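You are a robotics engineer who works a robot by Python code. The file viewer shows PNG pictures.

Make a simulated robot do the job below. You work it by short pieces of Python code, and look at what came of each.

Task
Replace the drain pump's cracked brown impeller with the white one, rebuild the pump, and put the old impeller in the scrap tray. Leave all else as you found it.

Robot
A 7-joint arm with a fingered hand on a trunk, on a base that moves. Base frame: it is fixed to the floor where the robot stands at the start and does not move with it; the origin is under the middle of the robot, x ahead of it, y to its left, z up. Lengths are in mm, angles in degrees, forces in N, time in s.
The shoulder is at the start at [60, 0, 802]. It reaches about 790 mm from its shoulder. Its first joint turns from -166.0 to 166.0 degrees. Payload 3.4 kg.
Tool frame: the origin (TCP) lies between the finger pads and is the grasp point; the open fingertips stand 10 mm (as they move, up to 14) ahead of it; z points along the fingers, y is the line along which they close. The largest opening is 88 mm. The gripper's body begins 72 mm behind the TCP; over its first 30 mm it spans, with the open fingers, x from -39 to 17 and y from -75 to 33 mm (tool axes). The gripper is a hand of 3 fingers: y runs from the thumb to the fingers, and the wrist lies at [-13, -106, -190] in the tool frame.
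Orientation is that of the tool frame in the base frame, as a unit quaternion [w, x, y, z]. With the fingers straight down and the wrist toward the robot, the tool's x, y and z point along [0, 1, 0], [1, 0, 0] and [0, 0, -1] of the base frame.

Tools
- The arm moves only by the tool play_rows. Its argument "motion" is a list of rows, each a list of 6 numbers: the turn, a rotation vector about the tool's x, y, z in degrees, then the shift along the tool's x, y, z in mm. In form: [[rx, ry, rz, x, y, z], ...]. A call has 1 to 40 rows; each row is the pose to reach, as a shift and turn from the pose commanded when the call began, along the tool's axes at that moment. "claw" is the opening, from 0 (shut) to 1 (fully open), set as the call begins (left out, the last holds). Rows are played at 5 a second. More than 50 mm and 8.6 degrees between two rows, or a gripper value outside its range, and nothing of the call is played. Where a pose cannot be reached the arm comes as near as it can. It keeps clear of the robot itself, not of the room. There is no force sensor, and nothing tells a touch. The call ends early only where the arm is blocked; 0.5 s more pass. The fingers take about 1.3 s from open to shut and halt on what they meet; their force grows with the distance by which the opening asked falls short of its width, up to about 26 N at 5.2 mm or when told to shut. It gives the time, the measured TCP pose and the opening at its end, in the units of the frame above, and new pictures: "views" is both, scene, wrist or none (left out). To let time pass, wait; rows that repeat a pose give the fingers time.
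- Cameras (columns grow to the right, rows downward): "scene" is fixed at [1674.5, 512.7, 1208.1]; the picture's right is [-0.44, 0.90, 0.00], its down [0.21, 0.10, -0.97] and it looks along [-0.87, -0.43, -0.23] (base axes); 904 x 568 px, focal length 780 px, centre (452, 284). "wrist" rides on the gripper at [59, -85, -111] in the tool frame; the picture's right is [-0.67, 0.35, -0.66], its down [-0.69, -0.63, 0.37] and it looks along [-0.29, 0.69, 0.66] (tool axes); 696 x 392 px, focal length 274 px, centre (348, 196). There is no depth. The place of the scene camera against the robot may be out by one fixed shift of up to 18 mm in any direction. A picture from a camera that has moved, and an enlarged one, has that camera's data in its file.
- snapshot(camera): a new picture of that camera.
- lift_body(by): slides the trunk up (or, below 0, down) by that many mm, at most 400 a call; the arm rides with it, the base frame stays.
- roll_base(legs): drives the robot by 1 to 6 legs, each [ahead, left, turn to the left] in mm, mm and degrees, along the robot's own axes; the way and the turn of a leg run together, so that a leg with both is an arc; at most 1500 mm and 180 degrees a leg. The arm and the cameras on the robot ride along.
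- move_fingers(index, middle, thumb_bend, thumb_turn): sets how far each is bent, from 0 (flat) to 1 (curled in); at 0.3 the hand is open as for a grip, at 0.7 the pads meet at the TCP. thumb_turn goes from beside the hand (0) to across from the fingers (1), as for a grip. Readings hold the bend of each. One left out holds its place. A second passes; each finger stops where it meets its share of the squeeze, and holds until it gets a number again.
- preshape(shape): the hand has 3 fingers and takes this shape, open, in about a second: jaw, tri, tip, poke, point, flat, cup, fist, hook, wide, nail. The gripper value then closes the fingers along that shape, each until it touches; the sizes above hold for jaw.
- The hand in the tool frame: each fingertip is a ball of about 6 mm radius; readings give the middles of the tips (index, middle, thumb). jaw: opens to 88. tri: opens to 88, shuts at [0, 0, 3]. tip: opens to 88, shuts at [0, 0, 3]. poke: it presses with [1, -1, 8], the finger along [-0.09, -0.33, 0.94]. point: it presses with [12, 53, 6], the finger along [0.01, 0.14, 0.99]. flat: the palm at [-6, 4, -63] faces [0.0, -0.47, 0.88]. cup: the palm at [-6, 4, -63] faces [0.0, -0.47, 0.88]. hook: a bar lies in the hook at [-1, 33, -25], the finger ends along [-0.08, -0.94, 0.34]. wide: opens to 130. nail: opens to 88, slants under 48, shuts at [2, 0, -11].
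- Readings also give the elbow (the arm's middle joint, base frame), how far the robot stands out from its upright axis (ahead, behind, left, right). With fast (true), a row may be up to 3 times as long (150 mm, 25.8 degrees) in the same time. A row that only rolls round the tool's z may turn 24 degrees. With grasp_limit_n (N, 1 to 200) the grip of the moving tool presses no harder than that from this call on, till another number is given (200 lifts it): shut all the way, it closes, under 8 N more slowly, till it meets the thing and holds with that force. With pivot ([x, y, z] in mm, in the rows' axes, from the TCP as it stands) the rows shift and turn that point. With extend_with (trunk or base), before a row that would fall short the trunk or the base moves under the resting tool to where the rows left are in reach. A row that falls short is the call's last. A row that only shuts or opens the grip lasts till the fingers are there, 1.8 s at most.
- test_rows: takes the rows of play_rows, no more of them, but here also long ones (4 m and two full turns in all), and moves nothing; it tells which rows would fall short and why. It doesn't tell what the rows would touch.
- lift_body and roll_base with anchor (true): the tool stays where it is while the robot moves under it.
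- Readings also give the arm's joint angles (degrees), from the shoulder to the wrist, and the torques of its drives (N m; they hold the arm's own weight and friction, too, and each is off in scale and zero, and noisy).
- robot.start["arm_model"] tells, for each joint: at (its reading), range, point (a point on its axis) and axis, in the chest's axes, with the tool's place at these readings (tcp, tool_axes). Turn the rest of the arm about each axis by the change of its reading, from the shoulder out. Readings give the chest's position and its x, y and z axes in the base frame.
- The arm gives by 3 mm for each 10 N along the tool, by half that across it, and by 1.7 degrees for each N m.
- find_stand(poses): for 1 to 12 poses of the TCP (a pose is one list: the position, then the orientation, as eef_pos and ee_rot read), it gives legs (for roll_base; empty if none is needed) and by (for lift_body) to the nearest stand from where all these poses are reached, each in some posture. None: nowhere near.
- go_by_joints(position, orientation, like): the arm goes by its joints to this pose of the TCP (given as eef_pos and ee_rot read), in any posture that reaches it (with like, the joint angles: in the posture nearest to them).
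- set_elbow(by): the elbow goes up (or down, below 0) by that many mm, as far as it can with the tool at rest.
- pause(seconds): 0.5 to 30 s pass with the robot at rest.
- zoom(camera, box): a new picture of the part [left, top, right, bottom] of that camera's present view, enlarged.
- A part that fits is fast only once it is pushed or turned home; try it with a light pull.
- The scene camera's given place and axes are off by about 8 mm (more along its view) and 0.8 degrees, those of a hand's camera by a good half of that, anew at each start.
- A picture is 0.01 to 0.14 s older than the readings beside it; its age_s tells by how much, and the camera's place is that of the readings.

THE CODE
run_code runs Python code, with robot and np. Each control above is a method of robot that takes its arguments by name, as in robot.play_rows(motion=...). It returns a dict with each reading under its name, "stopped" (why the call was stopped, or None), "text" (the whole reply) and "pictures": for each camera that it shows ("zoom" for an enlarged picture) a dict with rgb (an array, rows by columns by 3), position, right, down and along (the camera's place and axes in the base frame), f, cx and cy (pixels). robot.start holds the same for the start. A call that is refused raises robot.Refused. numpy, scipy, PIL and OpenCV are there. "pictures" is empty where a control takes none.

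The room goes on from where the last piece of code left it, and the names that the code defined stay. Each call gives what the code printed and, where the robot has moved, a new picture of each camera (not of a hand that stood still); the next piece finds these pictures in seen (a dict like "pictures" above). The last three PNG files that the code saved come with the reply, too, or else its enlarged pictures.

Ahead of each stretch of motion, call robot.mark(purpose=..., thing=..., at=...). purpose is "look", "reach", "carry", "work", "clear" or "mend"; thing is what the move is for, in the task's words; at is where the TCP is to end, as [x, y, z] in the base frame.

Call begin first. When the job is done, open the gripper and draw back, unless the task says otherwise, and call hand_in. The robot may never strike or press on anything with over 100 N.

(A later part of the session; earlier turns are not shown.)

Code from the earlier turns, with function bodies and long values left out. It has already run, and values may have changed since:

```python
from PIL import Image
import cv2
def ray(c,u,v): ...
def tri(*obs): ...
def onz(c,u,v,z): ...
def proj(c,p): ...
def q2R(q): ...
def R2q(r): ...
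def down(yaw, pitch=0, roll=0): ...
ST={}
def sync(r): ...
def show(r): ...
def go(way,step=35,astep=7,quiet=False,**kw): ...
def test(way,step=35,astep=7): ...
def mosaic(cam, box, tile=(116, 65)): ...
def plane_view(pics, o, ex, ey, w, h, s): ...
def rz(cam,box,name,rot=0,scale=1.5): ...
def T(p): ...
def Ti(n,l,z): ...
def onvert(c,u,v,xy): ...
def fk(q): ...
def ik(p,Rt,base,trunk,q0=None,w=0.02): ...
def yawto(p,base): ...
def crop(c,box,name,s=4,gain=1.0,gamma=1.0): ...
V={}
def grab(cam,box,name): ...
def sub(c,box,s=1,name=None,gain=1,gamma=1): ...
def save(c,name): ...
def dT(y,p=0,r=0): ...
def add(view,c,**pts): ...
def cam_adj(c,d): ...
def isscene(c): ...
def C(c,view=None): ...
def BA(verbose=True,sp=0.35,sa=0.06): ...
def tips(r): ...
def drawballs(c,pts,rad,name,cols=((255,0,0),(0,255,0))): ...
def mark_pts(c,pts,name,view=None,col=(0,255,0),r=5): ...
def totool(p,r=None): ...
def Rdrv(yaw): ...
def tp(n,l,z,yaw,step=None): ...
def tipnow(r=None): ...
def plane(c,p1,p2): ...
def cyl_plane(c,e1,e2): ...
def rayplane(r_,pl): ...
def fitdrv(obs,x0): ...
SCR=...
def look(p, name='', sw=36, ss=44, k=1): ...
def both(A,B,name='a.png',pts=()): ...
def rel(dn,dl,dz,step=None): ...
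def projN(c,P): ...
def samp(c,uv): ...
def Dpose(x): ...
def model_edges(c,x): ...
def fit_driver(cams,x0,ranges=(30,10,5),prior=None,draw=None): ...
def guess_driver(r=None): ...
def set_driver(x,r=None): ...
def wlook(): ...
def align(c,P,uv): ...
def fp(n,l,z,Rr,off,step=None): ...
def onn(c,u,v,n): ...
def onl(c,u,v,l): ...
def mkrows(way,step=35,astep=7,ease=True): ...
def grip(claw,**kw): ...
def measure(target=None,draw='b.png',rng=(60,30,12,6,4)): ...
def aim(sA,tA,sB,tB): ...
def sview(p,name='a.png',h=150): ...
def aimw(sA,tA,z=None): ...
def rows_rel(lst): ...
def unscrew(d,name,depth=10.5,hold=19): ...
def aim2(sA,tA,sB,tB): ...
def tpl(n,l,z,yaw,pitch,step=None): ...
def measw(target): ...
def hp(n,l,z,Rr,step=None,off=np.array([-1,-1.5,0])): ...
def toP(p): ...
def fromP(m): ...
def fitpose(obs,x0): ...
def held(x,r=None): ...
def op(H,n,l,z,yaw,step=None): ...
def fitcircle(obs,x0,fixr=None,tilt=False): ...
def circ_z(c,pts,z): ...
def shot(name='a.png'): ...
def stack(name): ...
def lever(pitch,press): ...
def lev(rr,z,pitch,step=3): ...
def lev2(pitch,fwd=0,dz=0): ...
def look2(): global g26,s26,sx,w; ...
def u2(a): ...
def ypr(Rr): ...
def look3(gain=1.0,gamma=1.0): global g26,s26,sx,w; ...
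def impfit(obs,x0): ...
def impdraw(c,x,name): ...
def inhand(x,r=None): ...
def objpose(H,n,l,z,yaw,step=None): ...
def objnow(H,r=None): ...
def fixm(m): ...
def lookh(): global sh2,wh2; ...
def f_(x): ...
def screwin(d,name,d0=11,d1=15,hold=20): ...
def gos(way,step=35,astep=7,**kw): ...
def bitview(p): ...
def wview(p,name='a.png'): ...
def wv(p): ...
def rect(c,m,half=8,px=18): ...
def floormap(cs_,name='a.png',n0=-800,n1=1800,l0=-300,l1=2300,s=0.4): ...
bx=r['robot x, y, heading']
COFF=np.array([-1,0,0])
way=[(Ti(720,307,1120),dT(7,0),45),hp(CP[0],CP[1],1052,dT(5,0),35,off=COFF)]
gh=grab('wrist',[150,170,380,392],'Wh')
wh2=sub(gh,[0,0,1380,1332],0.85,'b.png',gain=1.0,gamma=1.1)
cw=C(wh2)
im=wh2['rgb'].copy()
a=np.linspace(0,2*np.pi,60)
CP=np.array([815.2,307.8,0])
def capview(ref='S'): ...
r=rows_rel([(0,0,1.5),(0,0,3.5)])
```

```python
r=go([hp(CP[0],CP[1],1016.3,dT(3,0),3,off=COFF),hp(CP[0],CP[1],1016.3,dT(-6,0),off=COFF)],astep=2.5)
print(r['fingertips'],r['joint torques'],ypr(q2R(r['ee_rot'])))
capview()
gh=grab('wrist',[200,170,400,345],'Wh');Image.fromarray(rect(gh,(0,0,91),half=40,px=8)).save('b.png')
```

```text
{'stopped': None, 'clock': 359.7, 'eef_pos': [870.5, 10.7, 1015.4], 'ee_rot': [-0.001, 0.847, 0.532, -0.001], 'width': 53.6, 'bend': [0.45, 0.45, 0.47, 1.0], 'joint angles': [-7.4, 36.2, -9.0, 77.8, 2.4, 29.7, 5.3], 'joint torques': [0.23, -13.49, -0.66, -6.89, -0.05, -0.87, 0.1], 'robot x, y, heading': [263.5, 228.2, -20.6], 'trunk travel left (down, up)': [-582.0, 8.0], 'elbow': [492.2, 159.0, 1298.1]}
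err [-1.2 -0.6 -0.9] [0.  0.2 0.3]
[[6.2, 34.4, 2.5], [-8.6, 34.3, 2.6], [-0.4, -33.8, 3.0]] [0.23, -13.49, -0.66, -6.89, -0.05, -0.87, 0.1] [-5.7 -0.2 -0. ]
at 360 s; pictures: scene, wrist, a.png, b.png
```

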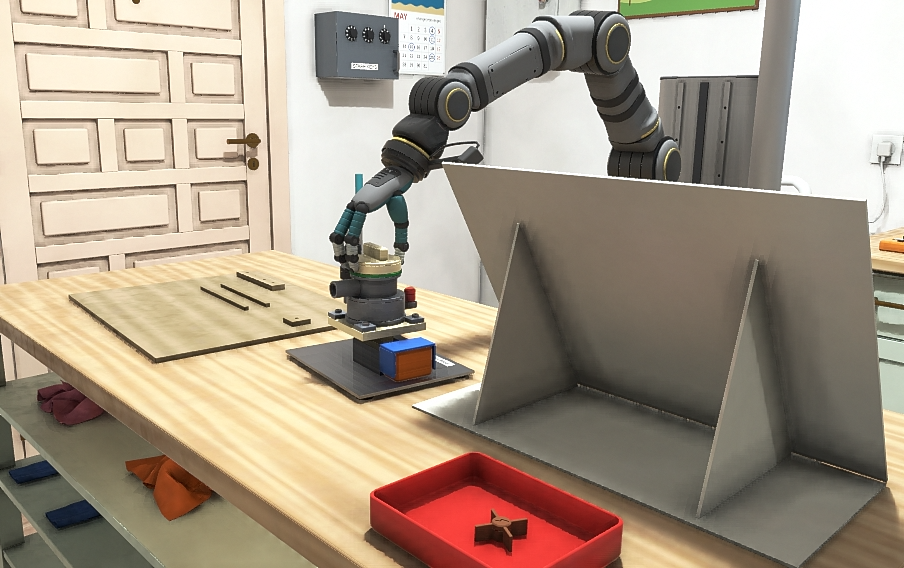

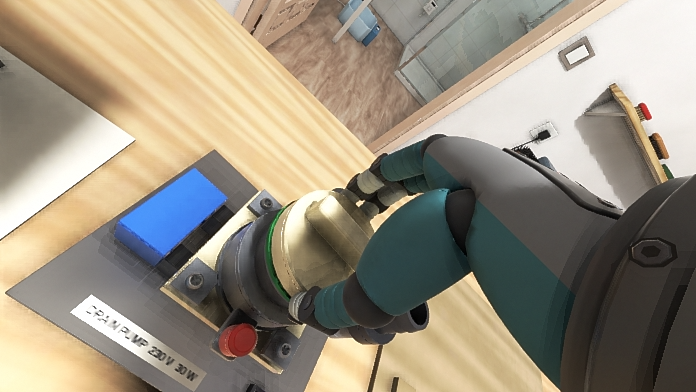

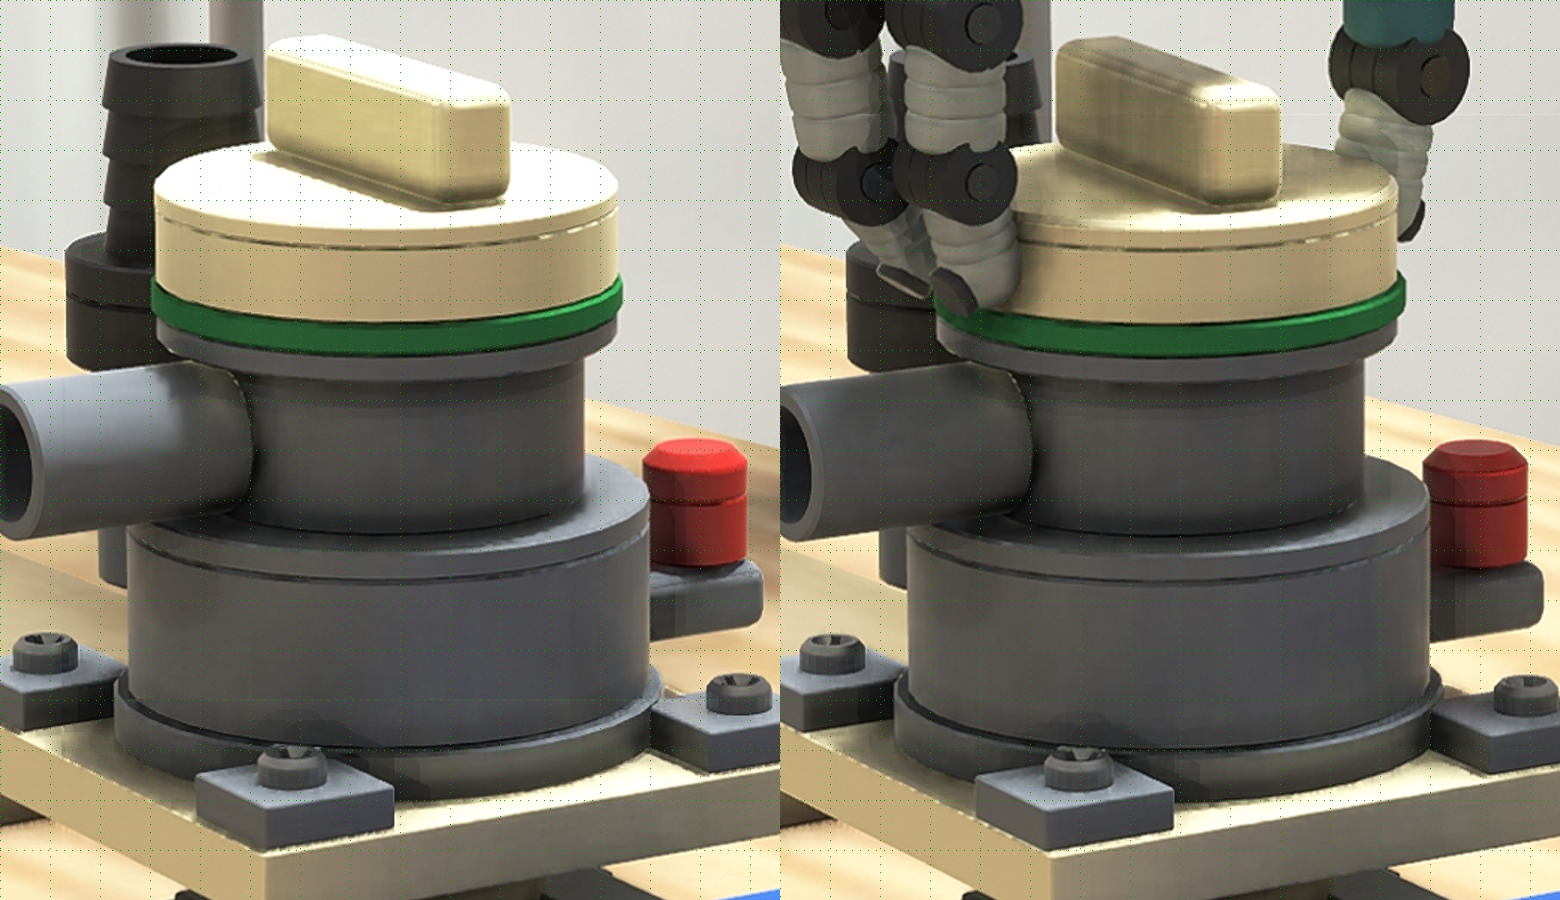

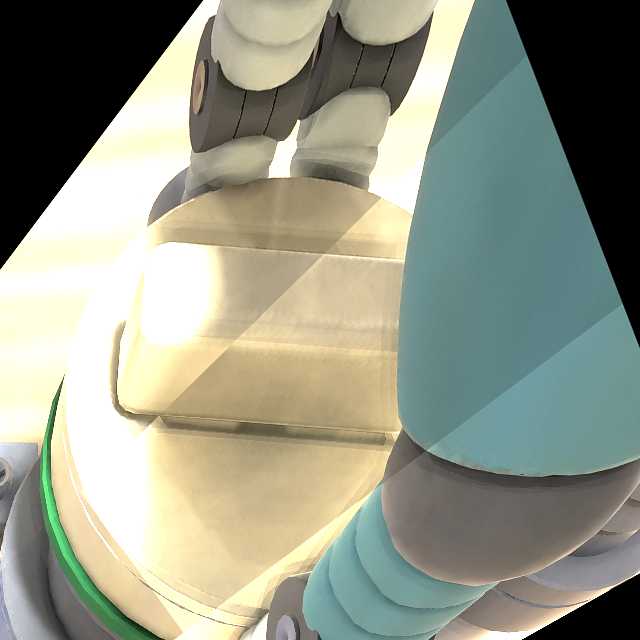

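```python
robot.mark(purpose='clear',thing='pump cap',at=[float(a) for a in Ti(660,305,1170)])
r=grip(1.0,grasp_limit_n=200)
r=gos([rel(0,0,45,25),(Ti(770,307,1110),dT(0,0),40),(Ti(660,305,1170),dT(8,0),45)])
capview()
gF=grab('wrist',[0,0,460,330],'WF');sub(gF,[0,0,2760,1980],0.5,'b.png')
```

```text
grip 82.6 [0.31, 0.3, 0.33, 0.97] [[5.1, 49.3, 1.9], [-8.4, 50.2, 2.9], [0.5, -49.7, 1.2]] None
{'stopped': None, 'clock': 363.3, 'eef_pos': [723.5, 60.9, 1169.8], 'ee_rot': [-0.001, 0.777, 0.63, 0.001], 'width': 82.6, 'bend': [0.3, 0.3, 0.34, 0.97], 'joint angles': [-0.9, -4.2, -4.2, 102.6, 9.9, 45.6, -16.6], 'joint torques': [-0.37, -5.85, 0.24, -6.3, 0.06, -0.39, 0.11], 'robot x, y, heading': [263.5, 228.2, -20.6], 'trunk travel left (down, up)': [-582.0, 8.0], 'elbow': [328.9, 198.8, 1371.0]}
err [-1.   0.  -0.2] [ 0.2 -0.   0.1]
at 363 s; pictures: scene, wrist, a.png, b.png
```

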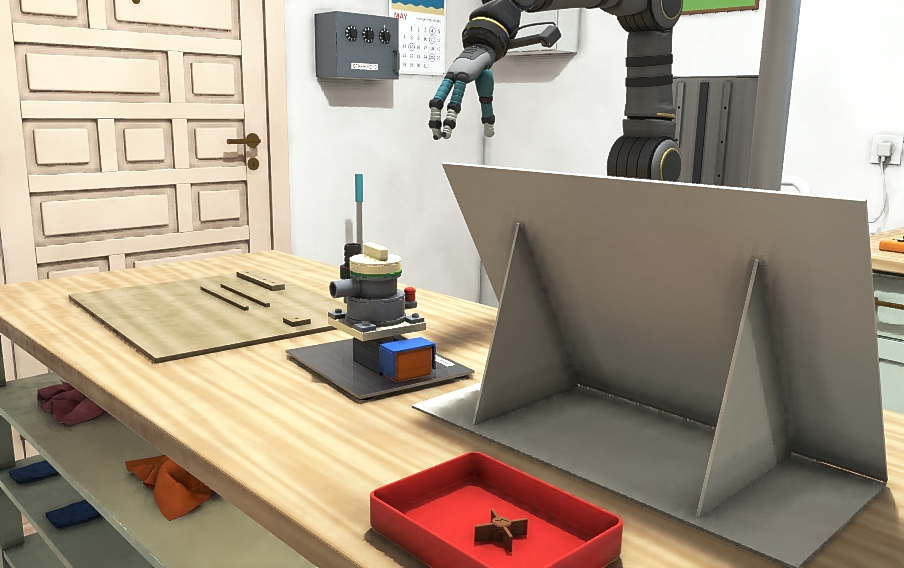

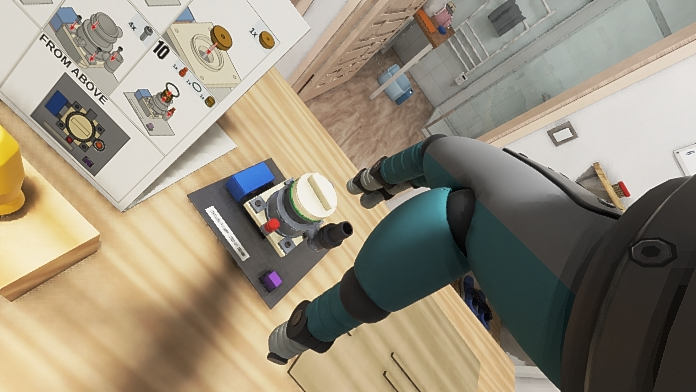

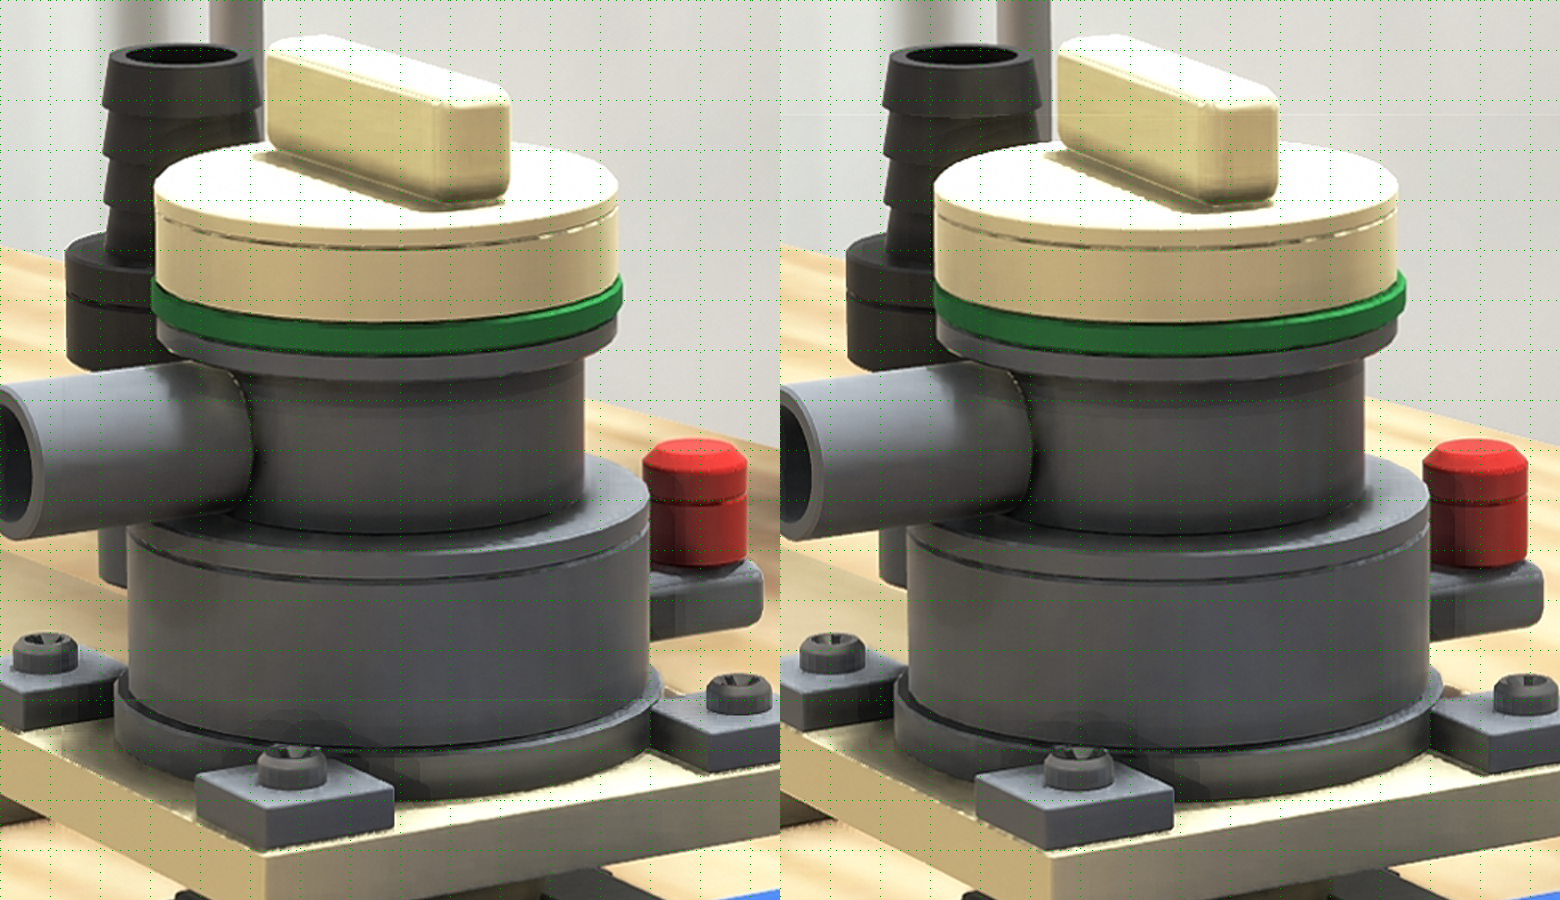

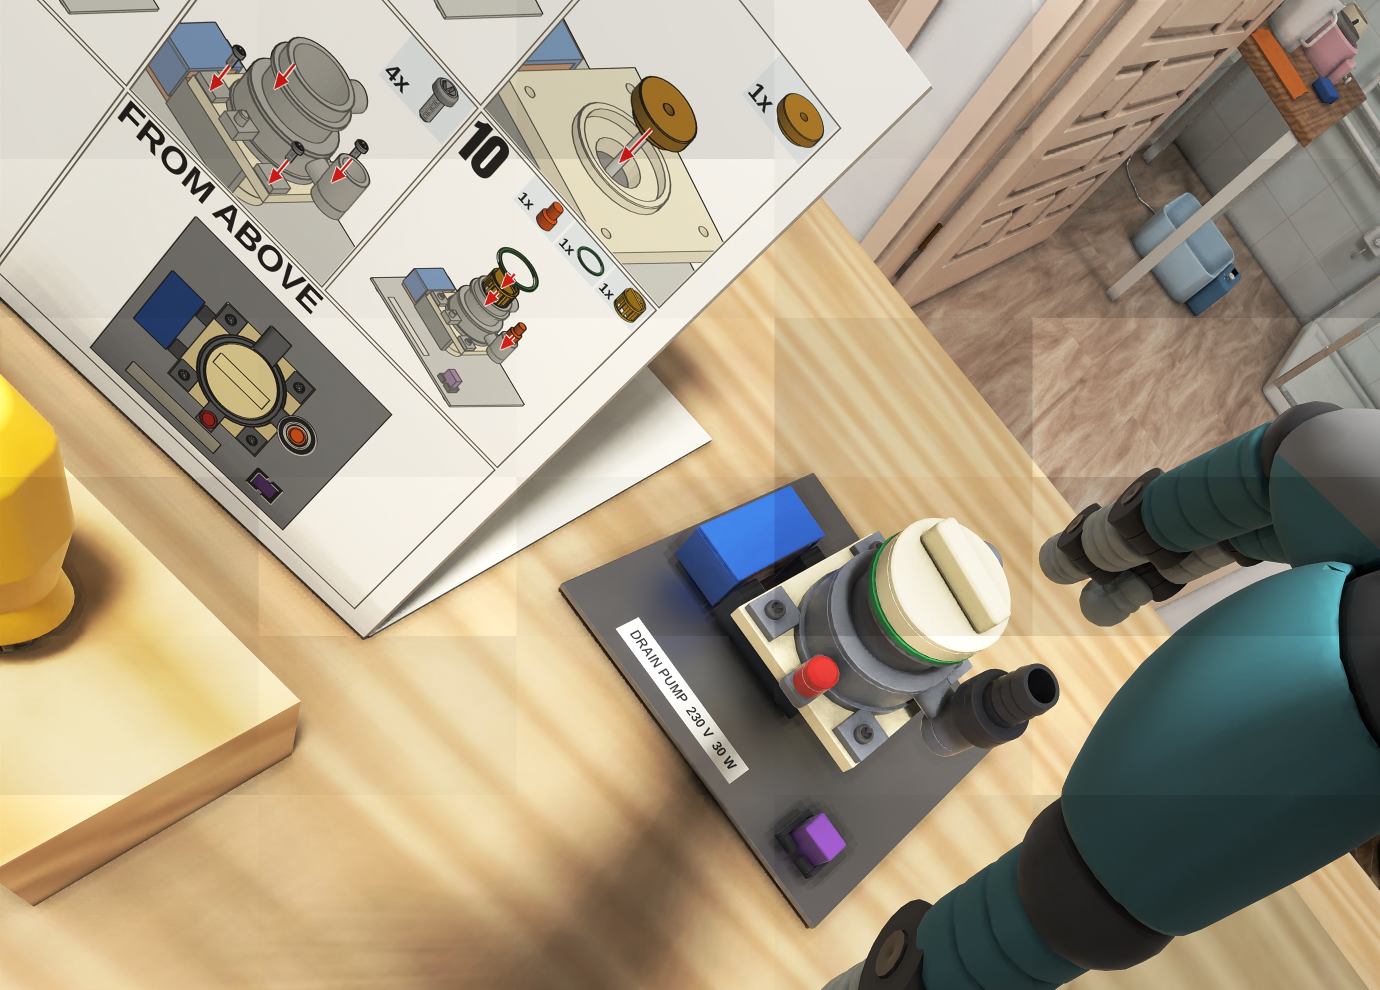

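Request:
hand_in()

```text
Handed in.
```

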